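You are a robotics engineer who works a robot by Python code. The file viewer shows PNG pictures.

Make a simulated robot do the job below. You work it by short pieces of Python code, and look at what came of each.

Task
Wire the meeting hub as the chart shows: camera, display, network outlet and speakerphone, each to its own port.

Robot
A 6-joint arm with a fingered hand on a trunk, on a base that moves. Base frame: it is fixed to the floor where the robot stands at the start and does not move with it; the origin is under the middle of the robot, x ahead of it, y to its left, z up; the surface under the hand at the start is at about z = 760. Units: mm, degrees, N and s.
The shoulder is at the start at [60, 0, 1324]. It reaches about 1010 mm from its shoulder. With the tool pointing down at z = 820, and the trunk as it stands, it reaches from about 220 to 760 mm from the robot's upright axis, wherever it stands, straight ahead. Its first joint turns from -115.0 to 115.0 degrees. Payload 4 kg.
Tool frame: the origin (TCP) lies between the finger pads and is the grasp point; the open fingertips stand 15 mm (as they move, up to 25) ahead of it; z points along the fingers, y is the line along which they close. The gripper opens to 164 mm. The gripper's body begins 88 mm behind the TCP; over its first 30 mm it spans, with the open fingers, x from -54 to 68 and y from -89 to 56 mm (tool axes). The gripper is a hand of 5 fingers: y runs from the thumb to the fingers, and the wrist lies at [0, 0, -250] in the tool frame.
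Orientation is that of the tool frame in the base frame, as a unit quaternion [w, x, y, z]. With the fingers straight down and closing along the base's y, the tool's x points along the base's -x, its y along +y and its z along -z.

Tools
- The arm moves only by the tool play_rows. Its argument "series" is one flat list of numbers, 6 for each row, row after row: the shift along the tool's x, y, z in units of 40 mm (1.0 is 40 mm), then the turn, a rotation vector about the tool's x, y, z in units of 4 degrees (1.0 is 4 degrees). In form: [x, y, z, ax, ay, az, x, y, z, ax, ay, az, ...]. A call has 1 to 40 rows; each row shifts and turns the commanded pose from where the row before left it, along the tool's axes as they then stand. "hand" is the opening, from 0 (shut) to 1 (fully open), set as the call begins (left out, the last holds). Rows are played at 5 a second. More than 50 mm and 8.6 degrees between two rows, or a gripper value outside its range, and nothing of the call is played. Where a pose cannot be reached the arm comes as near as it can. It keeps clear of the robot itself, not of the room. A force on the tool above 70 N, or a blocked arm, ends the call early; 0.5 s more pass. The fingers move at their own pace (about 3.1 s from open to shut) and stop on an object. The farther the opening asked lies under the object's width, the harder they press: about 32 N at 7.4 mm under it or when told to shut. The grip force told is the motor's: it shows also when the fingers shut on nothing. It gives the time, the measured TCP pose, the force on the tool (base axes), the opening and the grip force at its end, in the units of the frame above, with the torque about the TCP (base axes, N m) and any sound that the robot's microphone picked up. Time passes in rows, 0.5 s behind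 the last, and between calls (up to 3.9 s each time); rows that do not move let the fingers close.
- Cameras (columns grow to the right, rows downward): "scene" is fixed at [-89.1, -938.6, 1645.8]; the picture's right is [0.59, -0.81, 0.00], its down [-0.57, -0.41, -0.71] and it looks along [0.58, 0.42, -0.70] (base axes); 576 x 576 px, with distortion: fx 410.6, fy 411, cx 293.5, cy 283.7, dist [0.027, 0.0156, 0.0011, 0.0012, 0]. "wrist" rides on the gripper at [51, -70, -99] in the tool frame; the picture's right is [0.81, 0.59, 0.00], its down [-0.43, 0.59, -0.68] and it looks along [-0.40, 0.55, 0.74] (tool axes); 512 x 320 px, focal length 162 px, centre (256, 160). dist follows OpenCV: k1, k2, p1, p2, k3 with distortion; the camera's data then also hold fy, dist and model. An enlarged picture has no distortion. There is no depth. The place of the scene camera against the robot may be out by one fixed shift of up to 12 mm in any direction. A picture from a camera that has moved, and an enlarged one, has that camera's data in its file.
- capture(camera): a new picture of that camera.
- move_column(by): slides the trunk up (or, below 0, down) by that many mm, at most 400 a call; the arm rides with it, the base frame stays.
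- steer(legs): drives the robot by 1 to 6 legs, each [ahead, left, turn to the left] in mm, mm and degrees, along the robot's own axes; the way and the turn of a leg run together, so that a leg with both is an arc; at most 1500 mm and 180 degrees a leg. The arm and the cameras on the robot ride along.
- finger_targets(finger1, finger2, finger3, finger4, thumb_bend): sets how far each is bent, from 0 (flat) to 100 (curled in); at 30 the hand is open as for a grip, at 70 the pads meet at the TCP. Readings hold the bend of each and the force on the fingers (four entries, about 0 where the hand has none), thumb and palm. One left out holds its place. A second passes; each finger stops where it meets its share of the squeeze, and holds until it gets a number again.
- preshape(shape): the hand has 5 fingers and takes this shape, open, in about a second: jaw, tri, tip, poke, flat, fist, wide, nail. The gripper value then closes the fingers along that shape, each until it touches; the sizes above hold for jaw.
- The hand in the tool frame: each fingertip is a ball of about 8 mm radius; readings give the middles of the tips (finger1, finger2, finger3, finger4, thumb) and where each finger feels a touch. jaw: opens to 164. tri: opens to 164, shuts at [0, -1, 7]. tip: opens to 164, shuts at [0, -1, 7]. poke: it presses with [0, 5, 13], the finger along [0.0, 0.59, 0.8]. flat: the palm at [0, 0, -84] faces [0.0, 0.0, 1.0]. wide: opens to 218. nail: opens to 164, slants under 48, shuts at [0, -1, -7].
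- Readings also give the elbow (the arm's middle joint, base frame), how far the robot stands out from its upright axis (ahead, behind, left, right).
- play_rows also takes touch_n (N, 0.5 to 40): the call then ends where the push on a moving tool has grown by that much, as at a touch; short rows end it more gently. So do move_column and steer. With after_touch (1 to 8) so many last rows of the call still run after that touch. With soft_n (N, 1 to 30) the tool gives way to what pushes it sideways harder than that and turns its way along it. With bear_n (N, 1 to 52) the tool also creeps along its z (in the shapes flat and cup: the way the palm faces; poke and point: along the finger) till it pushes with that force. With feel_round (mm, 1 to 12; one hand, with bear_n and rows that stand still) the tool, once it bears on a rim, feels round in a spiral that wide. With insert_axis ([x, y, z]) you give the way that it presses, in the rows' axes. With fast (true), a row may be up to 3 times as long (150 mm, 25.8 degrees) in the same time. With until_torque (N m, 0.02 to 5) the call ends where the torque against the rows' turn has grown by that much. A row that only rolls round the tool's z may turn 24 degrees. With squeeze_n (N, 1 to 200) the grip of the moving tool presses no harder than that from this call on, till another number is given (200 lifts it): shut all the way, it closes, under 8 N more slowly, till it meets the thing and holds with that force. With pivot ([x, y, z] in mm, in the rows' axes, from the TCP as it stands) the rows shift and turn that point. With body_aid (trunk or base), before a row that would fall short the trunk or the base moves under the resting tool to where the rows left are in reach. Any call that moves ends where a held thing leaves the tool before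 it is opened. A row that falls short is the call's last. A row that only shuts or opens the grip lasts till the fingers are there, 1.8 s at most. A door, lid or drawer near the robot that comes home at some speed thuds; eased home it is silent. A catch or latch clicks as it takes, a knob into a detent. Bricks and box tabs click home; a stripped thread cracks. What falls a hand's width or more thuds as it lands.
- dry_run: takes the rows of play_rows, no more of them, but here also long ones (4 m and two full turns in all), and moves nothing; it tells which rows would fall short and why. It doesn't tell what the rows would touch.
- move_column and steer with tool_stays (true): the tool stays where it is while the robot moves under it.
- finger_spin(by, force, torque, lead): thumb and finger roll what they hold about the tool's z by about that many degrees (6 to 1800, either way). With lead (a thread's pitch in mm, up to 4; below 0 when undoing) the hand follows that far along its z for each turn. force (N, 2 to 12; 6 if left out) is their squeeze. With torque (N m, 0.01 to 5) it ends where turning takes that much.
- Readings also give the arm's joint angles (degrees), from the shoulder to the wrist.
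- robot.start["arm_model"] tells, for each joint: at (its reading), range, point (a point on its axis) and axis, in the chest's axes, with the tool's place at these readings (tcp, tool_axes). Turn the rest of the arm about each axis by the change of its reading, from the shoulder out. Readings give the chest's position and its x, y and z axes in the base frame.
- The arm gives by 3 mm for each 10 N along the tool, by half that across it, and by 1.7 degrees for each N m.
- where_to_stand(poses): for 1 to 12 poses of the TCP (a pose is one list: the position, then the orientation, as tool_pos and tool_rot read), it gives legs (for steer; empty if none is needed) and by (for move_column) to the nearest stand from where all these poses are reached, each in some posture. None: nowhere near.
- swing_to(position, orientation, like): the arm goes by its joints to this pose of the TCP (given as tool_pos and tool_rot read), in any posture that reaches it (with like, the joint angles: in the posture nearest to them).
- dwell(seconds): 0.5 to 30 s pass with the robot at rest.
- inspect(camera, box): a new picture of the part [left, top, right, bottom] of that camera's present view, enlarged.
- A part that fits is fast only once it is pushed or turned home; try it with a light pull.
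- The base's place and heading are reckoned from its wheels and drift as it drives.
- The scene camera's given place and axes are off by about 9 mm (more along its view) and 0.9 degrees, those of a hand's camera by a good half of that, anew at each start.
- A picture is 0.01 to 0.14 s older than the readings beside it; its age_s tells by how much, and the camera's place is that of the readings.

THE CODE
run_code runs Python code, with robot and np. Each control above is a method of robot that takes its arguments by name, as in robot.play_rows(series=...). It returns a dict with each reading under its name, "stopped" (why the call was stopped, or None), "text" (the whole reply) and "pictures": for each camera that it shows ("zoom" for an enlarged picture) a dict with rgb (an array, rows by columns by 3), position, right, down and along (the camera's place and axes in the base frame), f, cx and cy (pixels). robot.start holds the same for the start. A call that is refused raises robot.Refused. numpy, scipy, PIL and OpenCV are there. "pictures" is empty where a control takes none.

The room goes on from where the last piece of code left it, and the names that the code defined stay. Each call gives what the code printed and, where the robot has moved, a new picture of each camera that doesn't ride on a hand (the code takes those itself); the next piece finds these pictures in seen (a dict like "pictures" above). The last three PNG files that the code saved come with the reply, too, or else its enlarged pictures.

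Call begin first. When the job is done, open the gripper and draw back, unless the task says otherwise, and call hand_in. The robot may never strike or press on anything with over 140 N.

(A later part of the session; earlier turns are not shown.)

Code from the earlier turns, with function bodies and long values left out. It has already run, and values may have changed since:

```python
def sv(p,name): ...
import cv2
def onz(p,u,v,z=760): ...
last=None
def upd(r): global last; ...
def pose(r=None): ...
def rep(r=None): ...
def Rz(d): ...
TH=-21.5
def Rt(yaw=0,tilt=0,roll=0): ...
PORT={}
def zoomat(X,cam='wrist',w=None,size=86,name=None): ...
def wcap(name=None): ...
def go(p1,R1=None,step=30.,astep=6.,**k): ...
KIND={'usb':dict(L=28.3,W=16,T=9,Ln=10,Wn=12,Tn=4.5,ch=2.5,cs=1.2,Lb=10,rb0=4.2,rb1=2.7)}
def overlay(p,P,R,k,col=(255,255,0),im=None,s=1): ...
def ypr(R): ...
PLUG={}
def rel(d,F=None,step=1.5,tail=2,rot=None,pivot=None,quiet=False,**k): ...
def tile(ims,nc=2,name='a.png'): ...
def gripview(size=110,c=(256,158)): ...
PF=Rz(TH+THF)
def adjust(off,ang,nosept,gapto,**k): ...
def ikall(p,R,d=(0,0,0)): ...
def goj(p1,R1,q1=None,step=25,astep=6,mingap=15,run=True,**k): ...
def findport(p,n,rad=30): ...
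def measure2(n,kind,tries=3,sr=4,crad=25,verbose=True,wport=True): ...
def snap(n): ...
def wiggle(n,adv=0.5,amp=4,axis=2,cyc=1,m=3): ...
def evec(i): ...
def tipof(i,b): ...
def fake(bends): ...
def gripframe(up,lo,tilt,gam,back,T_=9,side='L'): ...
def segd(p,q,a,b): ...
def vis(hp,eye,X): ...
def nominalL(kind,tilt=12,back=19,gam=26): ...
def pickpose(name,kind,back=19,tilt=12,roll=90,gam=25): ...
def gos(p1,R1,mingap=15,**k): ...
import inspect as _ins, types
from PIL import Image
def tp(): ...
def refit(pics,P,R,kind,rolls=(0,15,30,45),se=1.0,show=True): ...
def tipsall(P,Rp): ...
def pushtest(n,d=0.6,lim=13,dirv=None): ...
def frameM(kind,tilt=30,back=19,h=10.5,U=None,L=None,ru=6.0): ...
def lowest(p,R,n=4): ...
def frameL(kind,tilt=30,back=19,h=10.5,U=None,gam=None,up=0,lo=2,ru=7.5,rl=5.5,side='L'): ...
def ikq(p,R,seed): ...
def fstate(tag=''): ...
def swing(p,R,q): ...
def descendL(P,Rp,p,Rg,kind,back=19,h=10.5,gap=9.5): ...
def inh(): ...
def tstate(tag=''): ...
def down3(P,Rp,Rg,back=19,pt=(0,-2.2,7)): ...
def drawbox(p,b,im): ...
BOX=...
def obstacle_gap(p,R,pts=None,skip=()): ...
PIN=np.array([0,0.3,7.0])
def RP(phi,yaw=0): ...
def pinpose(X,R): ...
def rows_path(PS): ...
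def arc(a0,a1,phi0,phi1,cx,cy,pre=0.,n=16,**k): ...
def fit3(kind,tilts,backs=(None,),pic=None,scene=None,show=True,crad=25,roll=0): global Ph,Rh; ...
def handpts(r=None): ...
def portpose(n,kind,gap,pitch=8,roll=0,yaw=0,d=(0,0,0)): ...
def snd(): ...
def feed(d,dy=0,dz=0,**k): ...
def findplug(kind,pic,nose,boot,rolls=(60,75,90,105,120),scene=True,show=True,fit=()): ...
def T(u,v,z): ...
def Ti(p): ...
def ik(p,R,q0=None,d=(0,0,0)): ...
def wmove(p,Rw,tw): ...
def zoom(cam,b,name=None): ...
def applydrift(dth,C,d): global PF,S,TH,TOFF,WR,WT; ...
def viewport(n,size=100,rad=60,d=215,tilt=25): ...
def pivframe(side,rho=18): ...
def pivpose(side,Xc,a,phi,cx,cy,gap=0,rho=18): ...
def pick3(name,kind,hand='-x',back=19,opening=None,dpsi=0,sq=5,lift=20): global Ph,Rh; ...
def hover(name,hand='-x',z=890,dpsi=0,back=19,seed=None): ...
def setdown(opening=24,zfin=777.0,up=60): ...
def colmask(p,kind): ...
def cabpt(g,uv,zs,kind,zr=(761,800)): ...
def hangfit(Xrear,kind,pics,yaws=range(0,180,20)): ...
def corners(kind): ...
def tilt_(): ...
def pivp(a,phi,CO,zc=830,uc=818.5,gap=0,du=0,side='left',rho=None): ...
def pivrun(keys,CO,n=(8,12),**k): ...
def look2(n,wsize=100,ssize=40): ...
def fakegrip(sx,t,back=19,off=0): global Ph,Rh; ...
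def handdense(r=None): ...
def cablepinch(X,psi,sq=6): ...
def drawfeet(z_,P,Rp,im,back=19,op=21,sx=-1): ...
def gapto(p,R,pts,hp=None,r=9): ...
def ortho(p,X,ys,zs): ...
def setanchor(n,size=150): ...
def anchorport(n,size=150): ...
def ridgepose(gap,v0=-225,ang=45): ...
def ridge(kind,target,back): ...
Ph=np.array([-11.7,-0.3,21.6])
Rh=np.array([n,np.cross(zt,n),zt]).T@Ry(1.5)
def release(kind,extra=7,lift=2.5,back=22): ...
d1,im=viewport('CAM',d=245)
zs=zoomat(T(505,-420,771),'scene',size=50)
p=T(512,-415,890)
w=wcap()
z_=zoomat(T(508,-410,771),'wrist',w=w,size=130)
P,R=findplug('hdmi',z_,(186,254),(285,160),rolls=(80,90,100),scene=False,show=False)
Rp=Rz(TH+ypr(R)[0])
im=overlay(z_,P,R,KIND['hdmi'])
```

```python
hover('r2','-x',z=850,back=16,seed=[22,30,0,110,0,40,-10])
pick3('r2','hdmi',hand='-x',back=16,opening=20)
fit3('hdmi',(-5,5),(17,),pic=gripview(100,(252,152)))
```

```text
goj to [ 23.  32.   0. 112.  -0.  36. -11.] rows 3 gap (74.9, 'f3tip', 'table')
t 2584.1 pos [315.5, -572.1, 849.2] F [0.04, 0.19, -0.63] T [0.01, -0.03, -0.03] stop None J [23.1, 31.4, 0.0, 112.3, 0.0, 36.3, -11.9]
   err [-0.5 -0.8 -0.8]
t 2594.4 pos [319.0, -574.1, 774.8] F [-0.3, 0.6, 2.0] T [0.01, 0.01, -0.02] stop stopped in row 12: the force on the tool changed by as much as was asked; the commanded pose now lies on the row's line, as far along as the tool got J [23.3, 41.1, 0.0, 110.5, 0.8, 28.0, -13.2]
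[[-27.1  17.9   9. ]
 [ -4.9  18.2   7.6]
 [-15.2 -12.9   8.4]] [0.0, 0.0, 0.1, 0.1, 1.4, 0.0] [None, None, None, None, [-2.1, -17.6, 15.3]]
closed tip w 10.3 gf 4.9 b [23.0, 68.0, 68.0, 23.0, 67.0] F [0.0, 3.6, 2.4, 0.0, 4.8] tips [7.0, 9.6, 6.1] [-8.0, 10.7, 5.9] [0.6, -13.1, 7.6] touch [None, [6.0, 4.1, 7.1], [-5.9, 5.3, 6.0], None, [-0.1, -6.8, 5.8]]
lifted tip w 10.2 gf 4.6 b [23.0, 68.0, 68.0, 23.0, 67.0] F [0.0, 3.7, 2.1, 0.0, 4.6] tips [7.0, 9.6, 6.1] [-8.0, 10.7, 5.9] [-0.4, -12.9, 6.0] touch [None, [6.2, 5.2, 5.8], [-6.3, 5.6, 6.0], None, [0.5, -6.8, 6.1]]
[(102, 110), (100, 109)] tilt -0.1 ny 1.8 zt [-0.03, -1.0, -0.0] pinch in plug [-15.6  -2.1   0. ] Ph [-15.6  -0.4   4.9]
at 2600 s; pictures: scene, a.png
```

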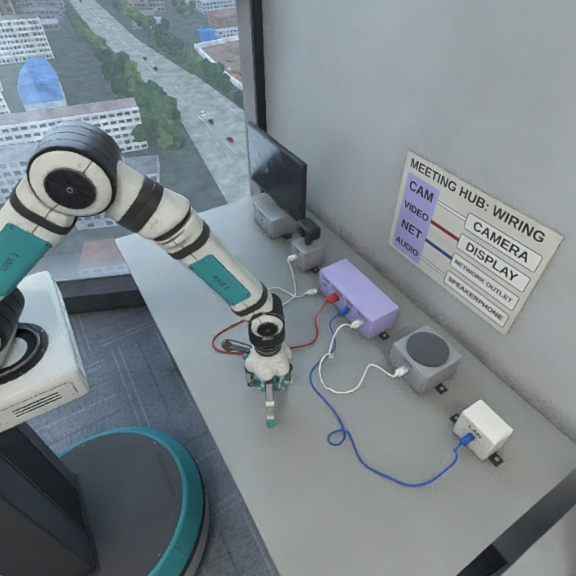

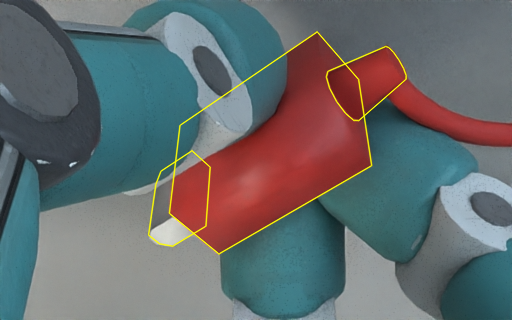

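```python
CO=corners('hdmi'); print(CO)
for a,phi,zc in ((41,42,835),(57,42,834),(58,12,828),(64,-1,824),(66,-14,822),(70,-14,822)):
    p_,R_=pivp(a,phi,CO,zc,gap=5.5,du=2); ar=np.radians(a)
    print(a,phi,Ti(p_).round(),obstacle_gap(p_,R_,handdense()),[round(x*np.cos(ar)+y*np.sin(ar),1) for x,y in CO],'f4',Ti(p_+R_@np.array(last['fingertips'][3])).round(),'f1',Ti(p_+R_@np.array(last['fingertips'][0])).round())
```

```text
[(np.float64(24.596431584106313), np.float64(8.1489733806773)), (np.float64(22.596431584106313), np.float64(9.1489733806773)), (np.float64(15.596431584106314), np.float64(12.6489733806773))]
41 42 [ 817. -165.  850.] (1.3, 'f3L0_0.5', 'hub') [np.float64(23.9), np.float64(23.1), np.float64(20.1)] f4 [ 801. -234.  780.] f1 [776. -95. 903.]
57 42 [ 816. -169.  855.] (3.2, 'f4L0_0.25', 'hub') [np.float64(20.2), np.float64(20.0), np.float64(19.1)] f4 [ 800. -237.  785.] f1 [775. -99. 908.]
58 12 [ 814. -166.  850.] (4.9, 'f3L0_0.25', 'hub') [np.float64(19.9), np.float64(19.7), np.float64(19.0)] f4 [ 792. -258.  821.] f1 [780. -75. 858.]
64 -1 [ 812. -166.  848.] (3.4, 'f3tip', 'hub') [np.float64(18.1), np.float64(18.1), np.float64(18.2)] f4 [ 784. -261.  837.] f1 [785. -74. 834.]
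66 -14 [ 811. -165.  846.] (3.7, 'f3tip', 'hub') [np.float64(17.4), np.float64(17.5), np.float64(17.9)] f4 [ 776. -258.  853.] f1 [792. -76. 811.]
70 -14 [ 810. -166.  847.] (3.7, 'f3tip', 'hub') [np.float64(16.1), np.float64(16.3), np.float64(17.2)] f4 [ 775. -258.  855.] f1 [791. -77. 812.]
at 2600 s; pictures: none, as the robot has not moved
```

```python
go(T(525,-400,880),Rt(-100),step=15,quiet=True)
go(T(610,-290,960),Rt(-95),step=15,quiet=True)
go(T(715,-190,925),Rt(-90),step=15,quiet=True,tail=2); tstate()
fit3('hdmi',(-5,5),(16,),pic=gripview(100,(252,152))); CO=corners('hdmi'); print(CO)
p,R=pivp(41,42,CO,867,gap=17,du=-55); goj(p,R,q1=ikq(p,R,[10,60,0,60,55,60,-40]),mingap=10)
p,R=pivp(41,42,CO,840,gap=11,du=-20); gos(p,R,mingap=3,step=6,touch_n=5,quiet=True,tail=3)
w=wcap(); z_=zoomat(T(811,-190,825),'wrist',w=w,size=170); im=z_['rgb'].copy(); drawbox(z_,BOX['hub'],im); Image.fromarray(im).save('b.png')
```

```text
tip w 8.1 gf 5.0 b [23.0, 68.0, 67.0, 23.0, 68.0] F [0.0, 4.0, 3.0, 0.1, 5.7] tips [7.1, 11.4, 7.2] [-8.1, 11.2, 6.6] [0.5, -11.6, 6.8] touch [None, [5.5, 5.5, 6.9], [-6.4, 5.9, 7.2], None, [-0.4, -8.2, 7.6]]
[(96, 106), (96, 106)] tilt -1.1 ny 0.6 zt [-0.01, -1.0, -0.02] pinch in plug [-16.6  -0.2   0. ] Ph [-16.6   0.5   6.5]
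[(np.float64(25.59033637772592), np.float64(6.239668606861851)), (np.float64(23.59033637772592), np.float64(7.239668606861851)), (np.float64(16.59033637772592), np.float64(10.739668606861853))]
goj to [  8.  58.   0.  68.  51.  61. -40.] rows 9 gap (45.1, 'f4tip', 'table')
t 2609.8 pos [648.0, -413.6, 882.9] F [0.15, 0.05, -0.13] T [-0.02, -0.01, -0.02] stop None J [7.8, 58.2, 0.0, 68.1, 50.9, 61.6, -40.7]
   err [ 1.1 -2.6 -1. ]
at 2612 s; pictures: scene, a.png, b.png
```

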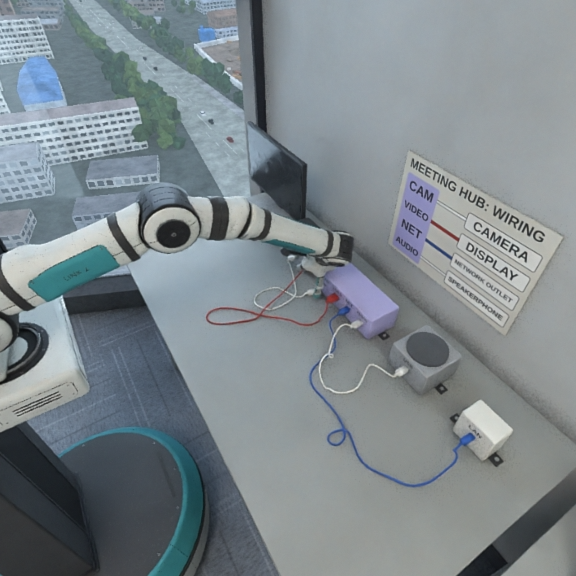

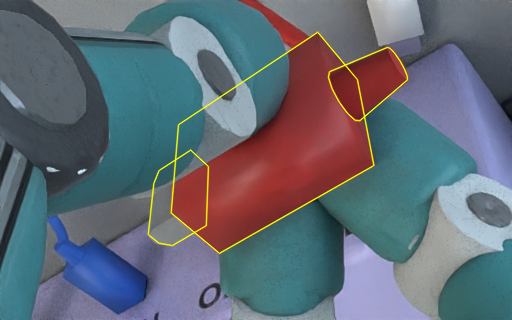

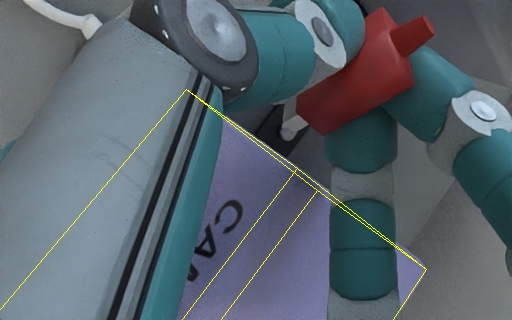

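```python
CO=[(25.1,7.2),(23.1,8.2),(16.1,11.7)]
p,R=pivp(41,42,CO,838,gap=11,du=-10); gos(p,R,mingap=2,step=3,touch_n=4,quiet=True)
p,R=pivp(41,42,CO,837,gap=10,du=1); gos(p,R,mingap=1,step=2,touch_n=4,tail=3); tstate()
assert not last['stopped'] and np.linalg.norm(last['mean force'])<1.5
pivrun([(41,42,837),(56,42,835),(57,12,829)],CO,n=(8,14),gap=5.5,du=1)
fit3('hdmi',(35,45,55),(16,),pic=gripview(100,(252,152)))
```

```text
t 2615.4 pos [696.6, -437.3, 852.8] F [0.3, 0.18, -0.31] T [0.02, 0.02, 0.03] stop None J [7.6, 72.6, 0.0, 45.2, 47.8, 67.2, -32.7]
   err [-0.1  0.5 -0.1] [ 0.3  0.3 -0.2]
 tip w 8.1 gf 5.1 b [23.0, 68.0, 67.0, 23.0, 68.0] F [0.0, 4.0, 3.2, 0.0, 5.6] tips [6.5, 9.6, 6.7] [-8.1, 11.2, 6.6] [0.5, -11.6, 6.8] touch [None, [4.3, 5.5, 6.7], [-6.1, 5.6, 6.9], None, [0.1, -7.6, 6.4]]
t 2621.6 pos [693.1, -439.9, 850.7] F [1.26, 2.8, 0.16] T [0.05, 0.04, 0.02] stop None J [-1.2, 58.8, 0.0, 63.4, 17.2, 42.8, -11.4]
 tip w 8.0 gf 4.9 b [23.0, 68.0, 68.0, 23.0, 68.0] F [0.1, 4.0, 4.0, 0.1, 5.2] tips [5.6, 10.1, 6.2] [-6.9, 10.1, 6.7] [0.5, -11.6, 6.8] touch [None, [3.7, 6.1, 7.1], [-6.2, 5.1, 6.3], None, [0.0, -6.6, 6.6]]
[(83, 87), (44, 54), (25, 39)] tilt 34.6 ny 1.4 zt [-0.03, -1.0, -0.0] pinch in plug [-15.2   0.8  -0. ] Ph [-12.1   0.1  16.3]
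at 2622 s; pictures: scene, a.png
```

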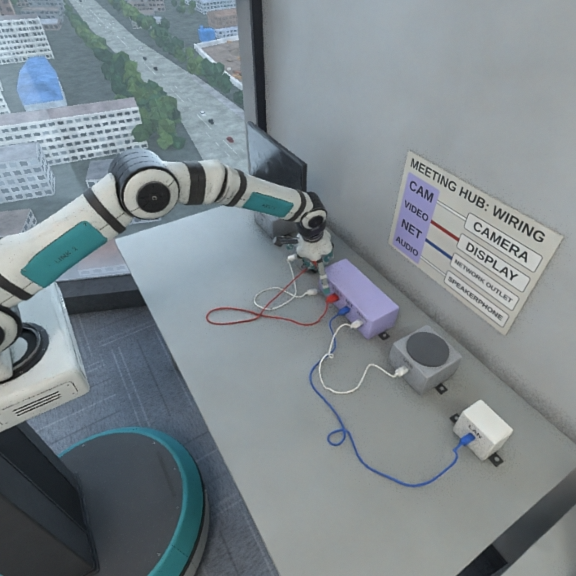

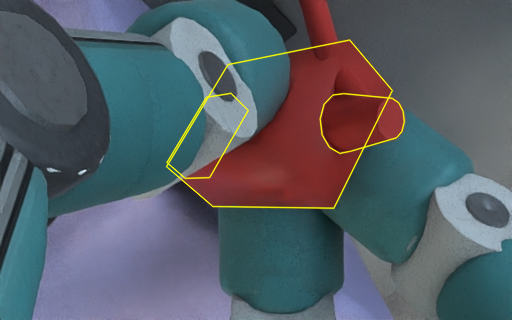

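```python
CO=corners('hdmi'); print(CO, Ti(pose()[0]))
for a,phi,zc in ((52,12,829),(56,6,828),(58,-4,826),(62,-14,826)):
    p_,R_=pivp(a,phi,CO,zc,gap=5,du=1); ar=np.radians(a)
    print(a,phi,Ti(p_).round(1),obstacle_gap(p_,R_,handdense()),[round(x*np.cos(ar)+y*np.sin(ar),1) for x,y in CO],'f1',Ti(p_+R_@np.array(last['fingertips'][0])).round())
```

```text
[(np.float64(24.20582347570013), np.float64(5.231420329298599)), (np.float64(22.20582347570013), np.float64(6.231420329298599)), (np.float64(15.205823475700129), np.float64(9.731420329298599))] [ 813.5 -164.5  850.7]
52 12 [ 813.1 -167.6  850.8] (4.5, 'f3L0_0.25', 'hub') [np.float64(19.0), np.float64(18.6), np.float64(17.0)] f1 [779. -77. 858.]
56 6 [ 812.2 -168.1  851. ] (4.0, 'f3tip', 'hub') [np.float64(17.9), np.float64(17.6), np.float64(16.6)] f1 [781. -76. 849.]
58 -4 [ 811.  -167.4  849.2] (3.4, 'f3tip', 'hub') [np.float64(17.3), np.float64(17.1), np.float64(16.3)] f1 [786. -76. 830.]
62 -14 [ 809.7 -167.5  849.8] (4.0, 'f3tip', 'hub') [np.float64(16.0), np.float64(15.9), np.float64(15.7)] f1 [791. -79. 815.]
at 2622 s; pictures: none, as the robot has not moved
```

```python
pivrun([(51,12,829),(57,-4,826)],CO,n=(10,),gap=5.5,du=1)
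fit3('hdmi',(48,56,64),(15,),pic=gripview(100,(252,152)))
```

```text
t 2624.8 pos [689.1, -441.3, 850.9] F [0.29, 0.84, 0.06] T [0.05, 0.0, 0.02] stop None J [-7.0, 56.5, 0.0, 68.1, -10.5, 36.8, 15.3]
 tip w 7.6 gf 5.1 b [23.0, 69.0, 68.0, 23.0, 68.0] F [0.0, 3.6, 0.0, 0.0, 3.6] tips [5.6, 8.8, 6.2] [-6.7, 8.9, 6.4] [-0.1, -9.9, 7.0] touch [None, [3.4, 5.8, 6.4], None, None, [0.2, -8.2, 6.5]]
[(81, 83), (68, 76), (30, 43)] tilt 62.9 ny 3.9 zt [-0.06, -1.0, 0.04] pinch in plug [-13.5   1.   -0. ] Ph [-5.3  0.9 19.4]
at 2625 s; pictures: scene, a.png
```

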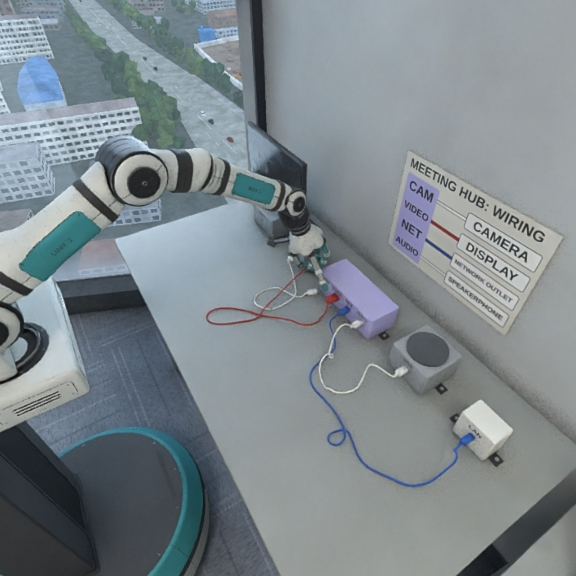

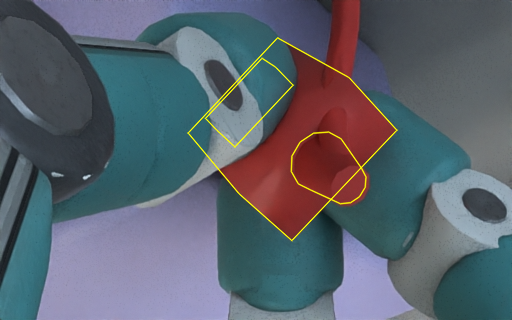

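```python
rel([0,4,0],PF,step=2,tail=3,quiet=True); tstate()
fit3('hdmi',(56,63),(14,),pic=gripview(100,(252,152)))
CO=corners('hdmi'); print(CO, Ti(pose()[0]))
camplug=[T(u,-61+dv,805.6) for u in (808,797,786,776) for dv in (-4,4)]
for a,phi,zc in ((60,-4,828),(62,-14,829),(66,-16,829),(62,-20,830)):
    p_,R_=pivp(a,phi,CO,zc,gap=5.5,du=0); ar=np.radians(a)
    print(a,phi,Ti(p_).round(1),obstacle_gap(p_,R_,handdense()),obstacle_gap(p_,R_,handdense(),skip=('hub',)),gapto(p_,R_,camplug,r=4.5),[round(x*np.cos(ar)+y*np.sin(ar),1) for x,y in CO],ikall(p_,R_)[0])
```

```text
tip w 7.6 gf 4.5 b [23.0, 69.0, 68.0, 23.0, 68.0] F [0.0, 3.5, 3.2, 0.1, 3.7] tips [5.6, 8.8, 6.2] [-6.7, 8.9, 6.4] [-0.1, -9.9, 7.0] touch [None, [2.9, 6.1, 6.1], [-4.2, 5.6, 5.5], None, [-0.1, -8.6, 5.7]]
[(78, 80), (75, 82)] tilt 58.2 ny 1.1 zt [-0.03, -1.0, 0.0] pinch in plug [-14.7   0.8   0. ] Ph [-7.1  0.2 19.9]
[(np.float64(23.731293282669498), np.float64(5.242820228326053)), (np.float64(21.731293282669498), np.float64(6.242820228326053)), (np.float64(14.7312932826695), np.float64(9.742820228326055))] [ 811.8 -163.7  850. ]
60 -4 [ 810.  -167.8  851.4] (4.5, 'f3tip', 'hub') (19.5, 'f1tip', 'cambase') (16.6, 'f1tip') [np.float64(16.4), np.float64(16.3), np.float64(15.8)] [-7.0, 57.0, 0.0, 68.0, -11.0, 37.0, 16.0, 0]
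62 -14 [ 808.8 -167.2  852.4] (6.0, 'f3tip', 'hub') (14.0, 'f1tip', 'cambase') (6.0, 'f1tip') [np.float64(15.8), np.float64(15.7), np.float64(15.5)] [-11.0, 57.0, 0.0, 68.0, -29.0, 39.0, 34.0, 0]
66 -16 [ 808.4 -167.9  853.3] (6.4, 'f3tip', 'hub') (13.1, 'f1tip', 'cambase') (6.2, 'f1tip') [np.float64(14.4), np.float64(14.5), np.float64(14.9)] [-12.0, 58.0, 0.0, 68.0, -32.0, 41.0, 37.0, 0]
62 -20 [ 808.8 -166.5  853.1] (7.4, 'f3tip', 'hub') (10.0, 'palm30', 'camhead') (4.2, 'f1tip') [np.float64(15.8), np.float64(15.7), np.float64(15.5)] [-13.0, 59.0, 0.0, 66.0, -36.0, 44.0, 41.0, 0]
at 2626 s; pictures: scene, a.png
```

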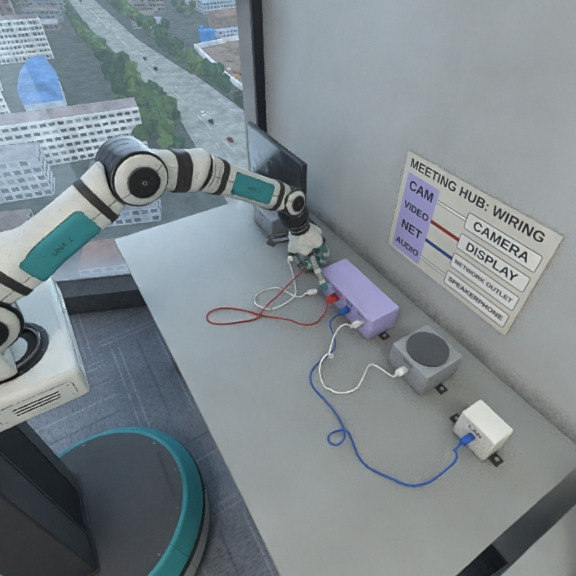

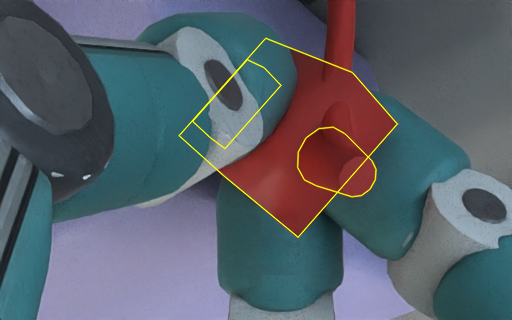

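```python
pivrun([(57,-4,829),(66,-17,830)],CO,n=(9,),gap=5,du=0.5)
rel([0,5,0],PF,step=2,tail=3,quiet=True); tstate()
fit3('hdmi',(72,80,88),(14,),pic=gripview(100,(252,152)))
```

```text
t 2629.1 pos [687.4, -441.8, 854.2] F [-0.02, 1.35, -0.05] T [-0.01, -0.01, -0.02] stop None J [-11.7, 57.5, 0.0, 67.8, -33.2, 41.4, 37.9]
 tip w 6.3 gf 5.2 b [23.0, 70.0, 69.0, 23.0, 68.0] F [0.1, 4.3, 0.1, 0.0, 3.9] tips [6.7, 7.9, 6.2] [-6.7, 8.9, 6.4] [0.1, -11.5, 7.2] touch [None, [3.6, 5.0, 5.2], None, None, [-0.5, -8.1, 6.5]]
 tip w 6.3 gf 5.1 b [24.0, 70.0, 69.0, 23.0, 68.0] F [0.9, 4.1, 0.0, 0.0, 3.8] tips [6.7, 7.9, 6.2] [-6.1, 8.0, 5.3] [0.1, -11.5, 7.2] touch [[100.0, -27.2, 8.8], [2.5, 4.8, 5.4], None, None, [-0.2, -8.1, 6.7]]
[(77, 85), (47, 51), (45, 62)] tilt 77.3 ny 3.3 zt [-0.04, -1.0, 0.05] pinch in plug [-14.6   1.   -0. ] Ph [-2.2 -0.5 21.4]
at 2630 s; pictures: scene, a.png
```

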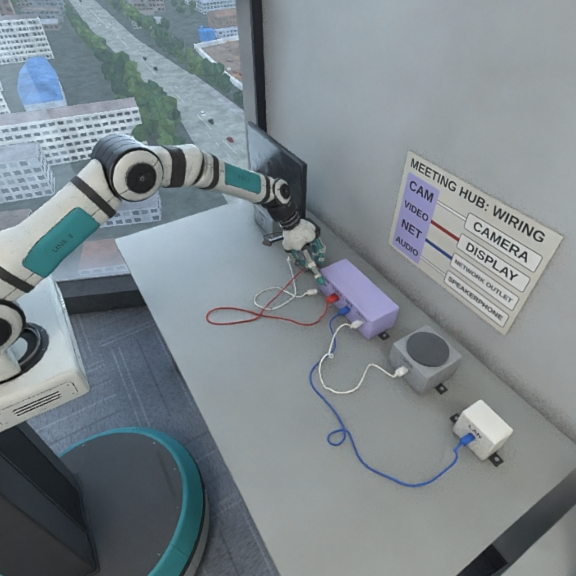

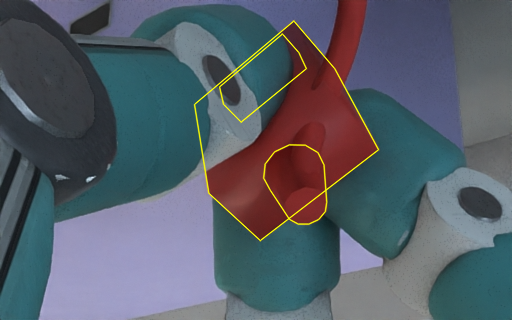

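```python
CO=corners('hdmi'); COn=CO[:2]; print(CO)
p,R=pivp(68,-17,COn,836.5,gap=12,du=0.5); go(p,R,step=1.5,quiet=True)
p,R=pivp(68,-17,COn,836.5,gap=4.5,du=0.5); print(Ti(p),obstacle_gap(p,R,handdense()))
go(p,R,step=1,touch_n=4,tail=3); tstate()
rel([0,7,2],PF,step=2,tail=0,quiet=True)
rel([-35,0,6],PF,step=5,tail=0,quiet=True)
p0,R0=pose(); p1=p0+PF@[-50,-25,-12]
gos(p1,R0,mingap=10,step=10,quiet=True,tail=2); tstate()
fit3('hdmi',(76,83,90),(14,),pic=gripview(100,(252,152))); im1=fit3.im
for sq in (8,12,16,20):
    upd(robot.play_rows(series=[0]*6*4,hand=0,squeeze_n=sq))
tstate()
fit3('hdmi',(76,83,90),(14,),pic=gripview(100,(252,152))); tile([im1,fit3.im],2,'a.png')
```

```text
[(np.float64(23.516369206793982), np.float64(5.004336141601689)), (np.float64(21.516369206793982), np.float64(6.004336141601689)), (np.float64(14.51636920679398), np.float64(9.50433614160169))]
[ 808.7 -170.   861.1] (10.8, 'thtip', 'hub')
t 2634.6 pos [686.5, -443.8, 863.9] F [0.55, 1.49, 0.19] T [0.03, -0.01, 0.03] stop None J [-11.5, 56.8, 0.0, 67.8, -32.1, 41.9, 36.8]
   err [-0.1 -0.5  2.8] [ 0.3 -0.1 -0. ]
 tip w 6.3 gf 4.8 b [23.0, 69.0, 69.0, 24.0, 69.0] F [0.1, 4.3, 0.1, 0.1, 4.1] tips [6.7, 7.9, 6.2] [-6.2, 8.2, 5.9] [0.1, -11.5, 7.2] touch [None, [2.7, 4.7, 4.7], None, None, [0.2, -7.8, 6.0]]
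 tip w 6.0 gf 5.0 b [23.0, 69.0, 69.0, 23.0, 69.0] F [0.1, 4.1, 0.1, 0.0, 4.2] tips [6.1, 8.2, 6.5] [-6.2, 8.2, 5.9] [0.1, -11.5, 7.2] touch [None, [2.9, 4.9, 6.3], None, None, [0.0, -7.9, 6.6]]
[(78, 89), (77, 83), (61, 78)] tilt 81.3 ny 2.3 zt [-0.04, -1.0, 0.04] pinch in plug [-14.6   1.1   0. ] Ph [-1.1 -0.6 21.6]
 tip w 6.3 gf 19.6 b [26.0, 70.0, 70.0, 27.0, 68.0] F [0.0, 14.1, 12.9, 0.0, 17.7] tips [4.3, 6.9, 5.8] [-6.4, 7.7, 5.6] [-0.2, -9.6, 5.6] touch [None, [3.0, 5.6, 6.0], [-3.7, 5.4, 5.8], None, [0.3, -8.2, 6.6]]
[(72, 89), (66, 71), (58, 77)] tilt 81.6 ny 0.4 zt [-0.03, -1.0, 0.0] pinch in plug [-13.6   1.    0. ] Ph [-1.  -0.6 20.6]
at 2644 s; pictures: scene, a.png
```

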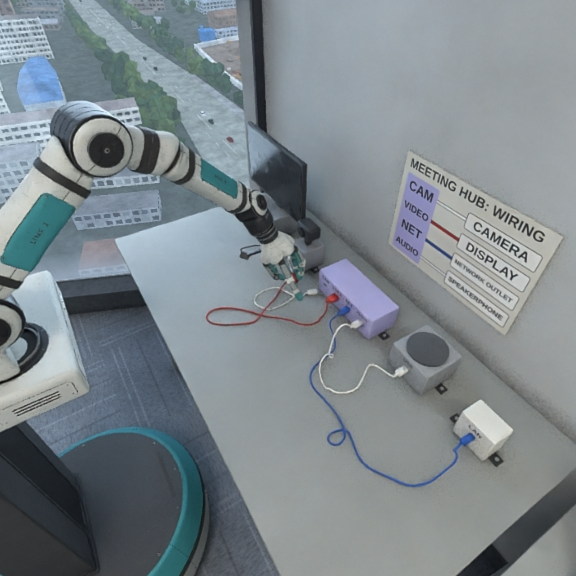

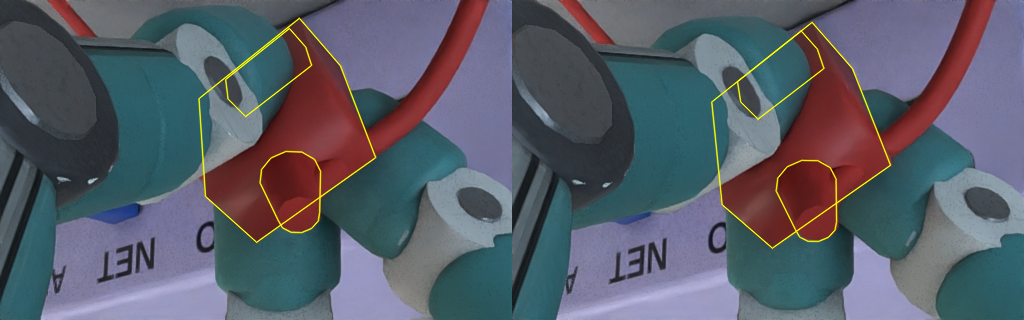

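```python
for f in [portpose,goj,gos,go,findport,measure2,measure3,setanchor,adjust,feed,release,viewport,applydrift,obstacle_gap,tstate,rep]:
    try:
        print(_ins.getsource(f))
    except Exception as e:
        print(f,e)
print(tstate())
```

```text
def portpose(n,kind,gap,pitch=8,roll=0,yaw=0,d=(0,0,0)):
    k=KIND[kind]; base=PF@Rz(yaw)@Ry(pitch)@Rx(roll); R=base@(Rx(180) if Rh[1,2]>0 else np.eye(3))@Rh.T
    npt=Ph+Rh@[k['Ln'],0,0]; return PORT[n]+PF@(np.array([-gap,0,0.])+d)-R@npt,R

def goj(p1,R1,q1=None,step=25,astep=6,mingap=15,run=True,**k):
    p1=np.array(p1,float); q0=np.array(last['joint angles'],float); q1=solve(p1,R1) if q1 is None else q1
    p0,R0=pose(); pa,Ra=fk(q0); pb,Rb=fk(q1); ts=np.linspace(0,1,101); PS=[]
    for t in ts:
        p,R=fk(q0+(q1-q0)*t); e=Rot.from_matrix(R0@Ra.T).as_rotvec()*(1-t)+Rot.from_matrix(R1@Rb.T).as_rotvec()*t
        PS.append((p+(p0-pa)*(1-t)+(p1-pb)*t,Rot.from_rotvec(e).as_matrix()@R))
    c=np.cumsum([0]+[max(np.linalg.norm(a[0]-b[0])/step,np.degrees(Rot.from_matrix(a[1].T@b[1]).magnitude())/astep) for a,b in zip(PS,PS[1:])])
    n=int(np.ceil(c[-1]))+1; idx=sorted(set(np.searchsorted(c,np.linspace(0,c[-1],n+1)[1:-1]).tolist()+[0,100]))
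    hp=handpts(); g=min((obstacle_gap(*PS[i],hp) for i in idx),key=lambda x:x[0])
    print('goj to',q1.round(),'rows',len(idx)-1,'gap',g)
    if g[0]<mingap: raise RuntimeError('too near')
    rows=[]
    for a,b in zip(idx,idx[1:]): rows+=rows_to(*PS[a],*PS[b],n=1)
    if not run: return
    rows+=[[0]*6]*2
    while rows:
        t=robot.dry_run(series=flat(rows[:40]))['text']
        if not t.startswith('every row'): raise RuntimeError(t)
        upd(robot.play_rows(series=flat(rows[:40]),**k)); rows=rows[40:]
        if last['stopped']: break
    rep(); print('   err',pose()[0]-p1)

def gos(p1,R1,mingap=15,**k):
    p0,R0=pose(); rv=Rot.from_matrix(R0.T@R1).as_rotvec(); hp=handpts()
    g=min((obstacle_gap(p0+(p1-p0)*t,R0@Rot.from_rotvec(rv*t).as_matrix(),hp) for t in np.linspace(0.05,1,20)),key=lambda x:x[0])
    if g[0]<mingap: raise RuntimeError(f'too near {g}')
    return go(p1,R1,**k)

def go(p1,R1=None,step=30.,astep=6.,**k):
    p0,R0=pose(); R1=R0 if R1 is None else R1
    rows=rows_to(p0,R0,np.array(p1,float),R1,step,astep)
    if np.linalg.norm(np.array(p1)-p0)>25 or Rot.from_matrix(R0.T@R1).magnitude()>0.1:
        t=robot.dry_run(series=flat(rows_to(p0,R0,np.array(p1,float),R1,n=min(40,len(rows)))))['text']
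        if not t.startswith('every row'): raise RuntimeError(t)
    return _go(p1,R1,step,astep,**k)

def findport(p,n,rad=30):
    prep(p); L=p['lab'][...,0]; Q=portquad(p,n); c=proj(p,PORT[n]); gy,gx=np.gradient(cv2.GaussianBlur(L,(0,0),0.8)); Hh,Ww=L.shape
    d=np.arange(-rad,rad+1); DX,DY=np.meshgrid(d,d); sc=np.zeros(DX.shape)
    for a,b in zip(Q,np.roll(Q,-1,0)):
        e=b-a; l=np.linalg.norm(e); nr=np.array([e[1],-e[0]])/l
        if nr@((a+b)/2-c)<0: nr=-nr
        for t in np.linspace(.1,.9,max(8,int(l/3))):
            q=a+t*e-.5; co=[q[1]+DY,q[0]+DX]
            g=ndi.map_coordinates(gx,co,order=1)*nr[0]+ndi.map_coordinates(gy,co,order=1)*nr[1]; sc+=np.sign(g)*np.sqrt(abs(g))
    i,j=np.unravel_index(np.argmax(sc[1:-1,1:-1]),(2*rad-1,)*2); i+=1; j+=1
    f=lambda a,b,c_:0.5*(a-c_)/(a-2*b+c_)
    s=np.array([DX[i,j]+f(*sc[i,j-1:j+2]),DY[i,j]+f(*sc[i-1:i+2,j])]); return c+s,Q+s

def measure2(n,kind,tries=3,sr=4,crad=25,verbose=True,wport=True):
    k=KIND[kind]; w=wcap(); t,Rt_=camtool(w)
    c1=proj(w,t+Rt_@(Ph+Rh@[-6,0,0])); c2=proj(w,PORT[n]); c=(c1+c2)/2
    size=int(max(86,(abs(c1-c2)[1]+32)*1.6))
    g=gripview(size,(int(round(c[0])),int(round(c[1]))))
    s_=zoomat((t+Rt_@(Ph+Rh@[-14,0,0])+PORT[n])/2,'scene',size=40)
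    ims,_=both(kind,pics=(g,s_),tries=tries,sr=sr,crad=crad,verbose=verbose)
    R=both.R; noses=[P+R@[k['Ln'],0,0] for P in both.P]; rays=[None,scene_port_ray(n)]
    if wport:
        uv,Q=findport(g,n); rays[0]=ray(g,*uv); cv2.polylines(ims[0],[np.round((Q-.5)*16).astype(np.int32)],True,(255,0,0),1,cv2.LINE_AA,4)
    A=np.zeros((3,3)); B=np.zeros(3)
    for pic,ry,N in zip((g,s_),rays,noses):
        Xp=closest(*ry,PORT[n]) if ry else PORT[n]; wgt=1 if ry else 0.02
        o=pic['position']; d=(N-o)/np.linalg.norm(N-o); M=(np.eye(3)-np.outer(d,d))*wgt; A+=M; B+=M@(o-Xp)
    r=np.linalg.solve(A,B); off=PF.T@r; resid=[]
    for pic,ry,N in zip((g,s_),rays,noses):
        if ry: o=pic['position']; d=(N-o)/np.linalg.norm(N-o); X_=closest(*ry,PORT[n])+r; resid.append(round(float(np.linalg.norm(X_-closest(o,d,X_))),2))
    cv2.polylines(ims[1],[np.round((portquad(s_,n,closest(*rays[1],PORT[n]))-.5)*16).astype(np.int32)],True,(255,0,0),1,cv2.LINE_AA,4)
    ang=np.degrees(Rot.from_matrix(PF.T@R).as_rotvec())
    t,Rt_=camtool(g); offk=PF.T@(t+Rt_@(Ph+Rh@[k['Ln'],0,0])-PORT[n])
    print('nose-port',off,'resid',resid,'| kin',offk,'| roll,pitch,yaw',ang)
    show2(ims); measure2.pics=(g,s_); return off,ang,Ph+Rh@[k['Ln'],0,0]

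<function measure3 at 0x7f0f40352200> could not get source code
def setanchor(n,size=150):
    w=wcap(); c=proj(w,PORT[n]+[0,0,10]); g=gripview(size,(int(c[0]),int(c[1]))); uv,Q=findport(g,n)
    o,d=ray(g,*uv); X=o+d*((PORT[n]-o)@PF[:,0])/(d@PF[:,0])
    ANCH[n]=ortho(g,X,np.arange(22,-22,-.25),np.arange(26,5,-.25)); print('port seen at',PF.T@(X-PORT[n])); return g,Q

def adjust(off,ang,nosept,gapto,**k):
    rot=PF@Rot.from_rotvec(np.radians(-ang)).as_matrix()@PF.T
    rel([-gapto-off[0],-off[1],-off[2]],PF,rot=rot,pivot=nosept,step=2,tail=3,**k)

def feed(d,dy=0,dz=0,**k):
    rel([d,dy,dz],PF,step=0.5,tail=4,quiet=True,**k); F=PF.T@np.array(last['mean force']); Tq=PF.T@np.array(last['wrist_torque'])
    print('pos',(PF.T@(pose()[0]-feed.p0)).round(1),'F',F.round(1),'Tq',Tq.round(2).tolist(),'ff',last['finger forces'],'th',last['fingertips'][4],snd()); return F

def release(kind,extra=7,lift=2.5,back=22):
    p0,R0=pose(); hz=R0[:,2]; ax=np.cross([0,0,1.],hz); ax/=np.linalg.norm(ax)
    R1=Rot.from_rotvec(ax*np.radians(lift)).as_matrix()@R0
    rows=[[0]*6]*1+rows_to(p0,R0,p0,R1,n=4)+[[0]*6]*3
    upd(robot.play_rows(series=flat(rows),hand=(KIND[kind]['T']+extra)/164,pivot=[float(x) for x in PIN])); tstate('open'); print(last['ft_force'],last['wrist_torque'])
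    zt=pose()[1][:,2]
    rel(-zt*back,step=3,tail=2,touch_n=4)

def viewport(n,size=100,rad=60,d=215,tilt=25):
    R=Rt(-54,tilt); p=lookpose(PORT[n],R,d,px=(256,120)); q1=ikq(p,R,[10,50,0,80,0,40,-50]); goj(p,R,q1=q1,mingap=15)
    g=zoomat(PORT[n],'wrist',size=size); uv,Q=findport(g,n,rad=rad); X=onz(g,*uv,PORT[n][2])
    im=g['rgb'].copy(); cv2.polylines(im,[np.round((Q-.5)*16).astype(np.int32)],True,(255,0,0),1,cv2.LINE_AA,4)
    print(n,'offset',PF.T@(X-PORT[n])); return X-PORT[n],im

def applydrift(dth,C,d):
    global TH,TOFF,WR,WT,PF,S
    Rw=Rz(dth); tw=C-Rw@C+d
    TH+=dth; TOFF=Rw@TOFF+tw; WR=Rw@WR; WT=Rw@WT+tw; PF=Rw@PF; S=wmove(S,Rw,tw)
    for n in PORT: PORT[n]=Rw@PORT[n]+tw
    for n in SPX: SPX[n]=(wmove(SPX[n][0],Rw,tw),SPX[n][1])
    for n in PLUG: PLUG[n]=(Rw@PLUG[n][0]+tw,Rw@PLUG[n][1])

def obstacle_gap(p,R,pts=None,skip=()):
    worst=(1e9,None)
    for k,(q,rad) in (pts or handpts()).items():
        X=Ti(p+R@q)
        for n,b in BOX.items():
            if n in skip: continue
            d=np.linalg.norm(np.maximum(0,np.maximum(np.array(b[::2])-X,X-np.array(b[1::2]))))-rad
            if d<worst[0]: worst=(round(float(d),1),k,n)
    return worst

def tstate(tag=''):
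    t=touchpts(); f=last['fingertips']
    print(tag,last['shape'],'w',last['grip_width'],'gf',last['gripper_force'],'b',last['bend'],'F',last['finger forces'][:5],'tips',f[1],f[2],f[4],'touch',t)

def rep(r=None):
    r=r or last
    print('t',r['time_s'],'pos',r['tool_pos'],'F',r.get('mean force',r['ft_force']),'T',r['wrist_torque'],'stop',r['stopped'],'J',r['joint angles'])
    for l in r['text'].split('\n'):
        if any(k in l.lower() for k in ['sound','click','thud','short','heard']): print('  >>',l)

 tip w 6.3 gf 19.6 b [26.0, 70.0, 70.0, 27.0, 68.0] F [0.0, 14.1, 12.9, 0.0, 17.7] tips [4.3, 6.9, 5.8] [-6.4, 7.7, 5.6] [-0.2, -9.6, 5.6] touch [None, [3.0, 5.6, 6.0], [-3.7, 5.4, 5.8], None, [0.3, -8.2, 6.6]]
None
at 2644 s; pictures: none, as the robot has not moved
```

```python
print(BOX); print({k:Ti(v).round(1) for k,v in PORT.items()}); print(KIND)
print(Ph,Rh,PIN)
```

```text
{'hub': (811, 910, -421.3, -184.7, 760.8, 841), 'spk': (810, 930, -624, -504, 760.8, 846), 'LAN': (809, 869, -804, -724, 760.8, 841), 'cambase': (812, 895, -98, -24, 760.8, 841), 'dispbase': (813, 905, 90, 246, 760.8, 841), 'camhead': (820, 885, -92, -32, 840, 925), 'screen': (858, 885, -8, 345, 868, 1100), 'table': (335, 1100, -950, 395, 700, 760.8), 'wall': (985, 1200, -2000, 2000, 0, 2500)}
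{'AUDIO': array([ 810.7, -388. ,  805.8]), 'NET': array([ 810.9, -331.4,  805.7]), 'VIDEO': array([ 811.1, -274.9,  805.6]), 'CAM': array([ 811.3, -218.4,  805.5]), 'camera': array([812.1, -61.3, 805.6]), 'display': array([813. , 168. , 805.6]), 'spk': array([ 809.7, -563.6,  805.6]), 'LAN': array([ 808.8, -763.9,  805.6])}
{'usb': {'L': 28.2, 'W': 16, 'T': 9, 'Ln': 9, 'Wn': 12.1, 'Tn': 4.5, 'ch': 2, 'cs': 1, 'Lb': 9, 'rb0': 4.2, 'rb1': 2.7}, 'rj': {'L': 28.2, 'W': 14, 'T': 12.1, 'Ln': 12.9, 'Wn': 12, 'Tn': 7.9, 'ch': 2, 'cs': 1, 'Lb': 9, 'rb0': 4.2, 'rb1': 2.7}, 'hdmi': {'L': 28.1, 'W': 21.1, 'T': 11, 'Ln': 9, 'Wn': 14.1, 'Tn': 4.5, 'ch': 2, 'cs': 1, 'Lb': 9, 'rb0': 4.2, 'rb1': 2.7}}
[-1.  -0.6 20.6] [[-0.1 -1.  -0. ]
 [ 0.   0.  -1. ]
 [ 1.  -0.1  0. ]] [0.  0.3 7. ]
at 2644 s; pictures: none, as the robot has not moved
```

```python
from PIL import Image
s0=robot.capture(camera='scene')['pictures']['scene']
z0=zoomat(T(650,-120,780),'scene',size=300)
w0=wcap()
Image.fromarray(z0['rgb']).save('a.png'); Image.fromarray(cv2.resize(w0['rgb'],None,fx=2,fy=2,interpolation=cv2.INTER_CUBIC)).save('b.png'); Image.fromarray(s0['rgb']).save('c.png')
print(z0['rgb'].shape)
```

```text
(576, 576, 3)
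at 2644 s; pictures: a.png, b.png, c.png
```

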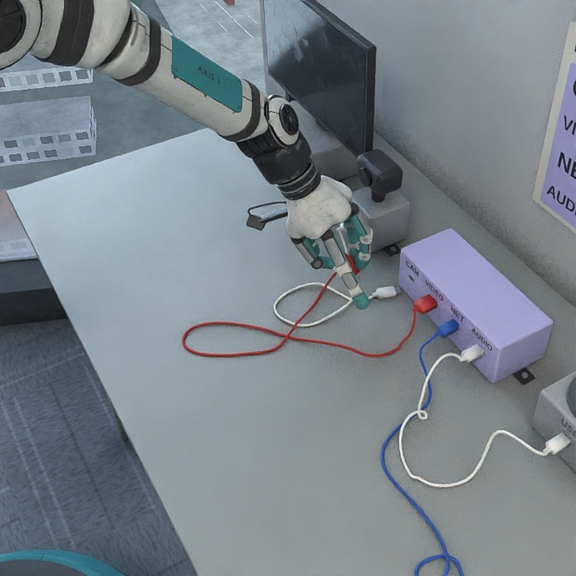

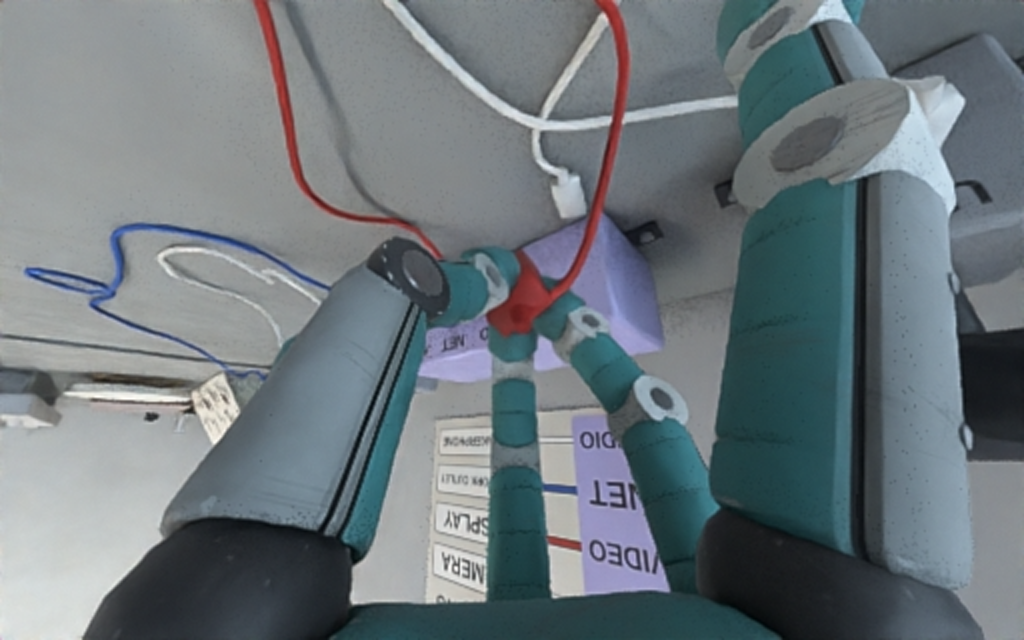

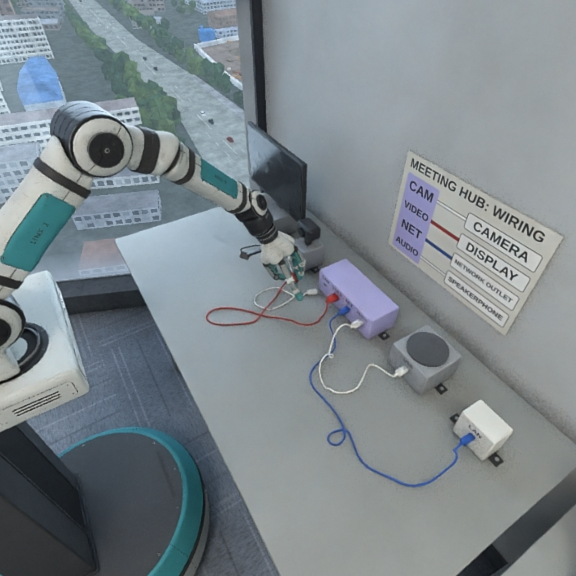

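```python
z1=zoomat(T(740,80,780),'scene',size=110)
sv(z1,'a.png')
for uv in [(255,225),(250,208),(287,205)]:
    print(Ti(onz(z0,*uv,765)).round())
for uv in [(185,345),(230,355),(285,340),(215,323),(330,345),(385,355),(415,315),(275,305),(310,285),(300,325),(380,293)]:
    print(uv,Ti(onz(z0,*uv,763)).round())
print(last['chest'] if 'chest' in last else [k for k in last])
```

```text
[683.  64. 765.]
[697. 110. 765.]
[757.  84. 765.]
(185, 345) [ 470. -125.  763.]
(230, 355) [ 518. -177.  763.]
(285, 340) [ 601. -194.  763.]
(215, 323) [ 527. -108.  763.]
(330, 345) [ 653. -238.  763.]
(385, 355) [ 712. -297.  763.]
(415, 315) [ 797. -254.  763.]
(275, 305) [ 623. -122.  763.]
(310, 285) [ 691. -112.  763.]
(300, 325) [ 635. -179.  763.]
(380, 293) [ 777. -186.  763.]
['stopped', 'text', 'time_s', 'tool_pos', 'tool_rot', 'ft_force', 'mean force', 'wrist_torque', 'grip_width', 'gripper_force', 'shape', 'bend', 'finger forces', 'fingertips', 'touch', 'joint angles', 'elbow', "joints allow a turn about the tool's z of", 'trunk travel left (down, up)', 'robot x, y, heading', 'stands out', 'chest position', 'chest axes', 'pictures']
at 2644 s; pictures: a.png
```

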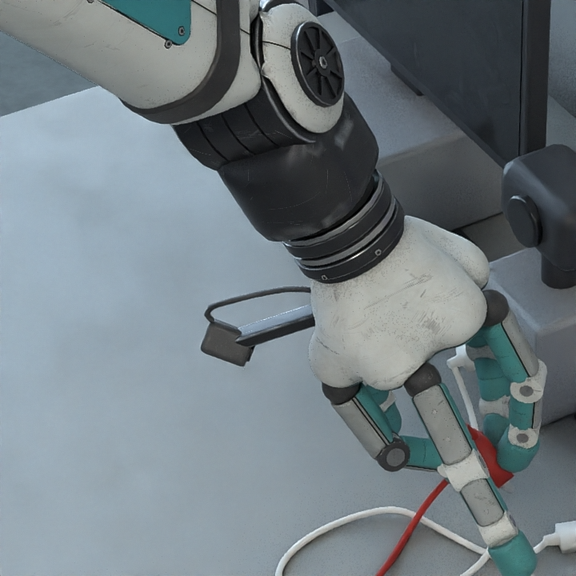

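```python
print(last['trunk travel left (down, up)'],last['chest position'],last['robot x, y, heading'])
p,R=pose(); print(Ti(p))
gos(T(660,-170,900),R,step=15)
upd(robot.move_column(by=120)); rep(); print(Ti(pose()[0]))
z0=zoomat(T(620,-120,800),'scene',size=260); sv(z0,'a.png'); tstate()
```

```text
[-651.0, 339.0] [-87.2, -209.2, 1122.9] [-92.4, -210.2, -21.1]
[ 723.7 -188.2  857.9]
t 2645.3 pos [548.2, -389.5, 900.8] F [0.0, 0.2, 0.2] T [0.01, 0.02, 0.01] stop None J [-14.8, 33.3, 0.0, 104.4, -43.1, 33.0, 53.3]
   err [-0.1 -0.7  0.8] [-0.1 -0.   0.2]
t 2647.6 pos [548.9, -388.7, 1020.4] F [1.2, -0.6, -0.8] T [0.0, 0.02, 0.02] stop None J [-14.8, 33.4, 0.0, 104.3, -43.1, 33.0, 53.3]
[ 660.6 -169.7 1020.4]
 tip w 6.3 gf 20.3 b [26.0, 70.0, 70.0, 27.0, 68.0] F [0.0, 14.5, 13.2, 0.0, 17.7] tips [4.3, 6.9, 5.8] [-6.4, 7.7, 5.6] [-0.2, -9.6, 5.6] touch [None, [3.3, 4.7, 6.1], [-2.8, 5.0, 5.4], None, [0.6, -7.9, 6.3]]
at 2648 s; pictures: scene, a.png
```

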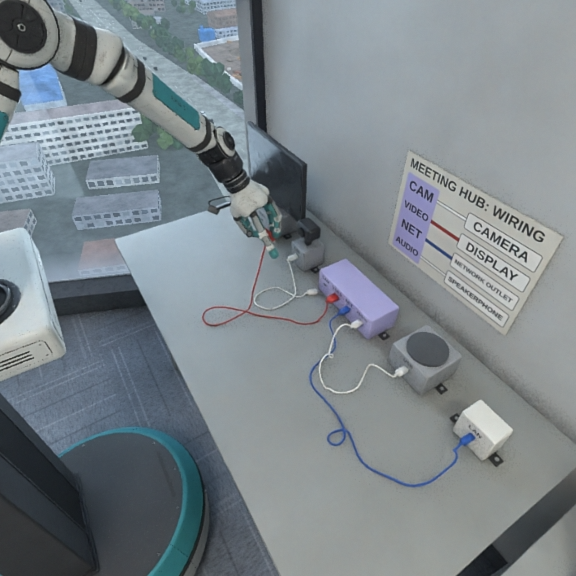

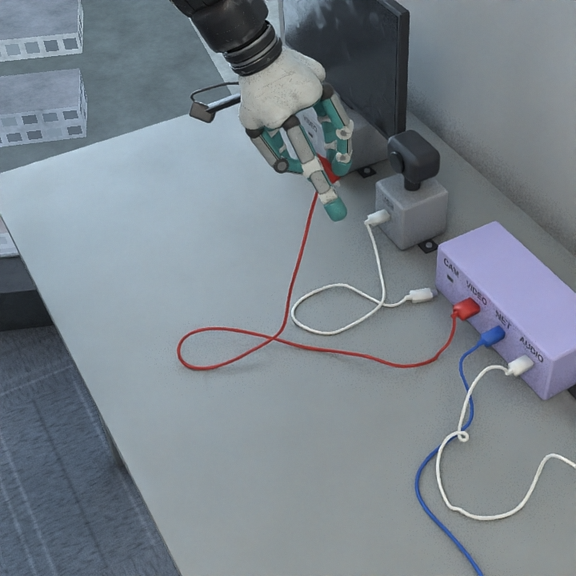

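```python
p,R=pose()
gos(T(530,-150,1020),R,step=15)
upd(robot.move_column(by=110)); rep(); print(Ti(pose()[0]))
z0=zoomat(T(560,-120,860),'scene',size=260); 
gos(T(510,-60,1130),R,step=15)
z1=zoomat(T(560,-120,860),'scene',size=260); tile([z0['rgb'],z1['rgb']]); tstate()
```

```text
t 2649.9 pos [435.0, -322.9, 1019.7] F [0.5, 0.1, -0.6] T [0.02, 0.03, 0.0] stop None J [-22.0, 20.0, 0.0, 126.8, -52.5, 30.2, 71.2]
   err [ 0.4 -0.3 -0.3] [0.3 0.1 0.3]
t 2652.1 pos [434.0, -323.0, 1128.4] F [-0.1, 0.1, -0.5] T [0.02, -0.02, -0.01] stop None J [-22.0, 20.1, 0.0, 126.9, -52.6, 30.1, 71.3]
[ 529.6 -150.6 1128.4]
t 2655.3 pos [448.2, -232.9, 1131.1] F [-0.1, 0.8, -0.2] T [0.05, 0.02, -0.01] stop None J [-34.2, 22.7, 0.0, 122.3, -47.6, 36.8, 77.2]
   err [-0.8 -1.4  1.1] [-0.2 -0.1  0.1]
 tip w 6.3 gf 20.5 b [26.0, 70.0, 70.0, 27.0, 68.0] F [0.0, 15.1, 13.7, 0.1, 17.6] tips [4.3, 6.9, 5.8] [-6.4, 7.7, 5.6] [-0.2, -9.6, 5.6] touch [None, [2.9, 4.9, 6.0], [-4.1, 5.2, 6.2], None, [-0.1, -8.0, 6.1]]
at 2656 s; pictures: scene, a.png
```

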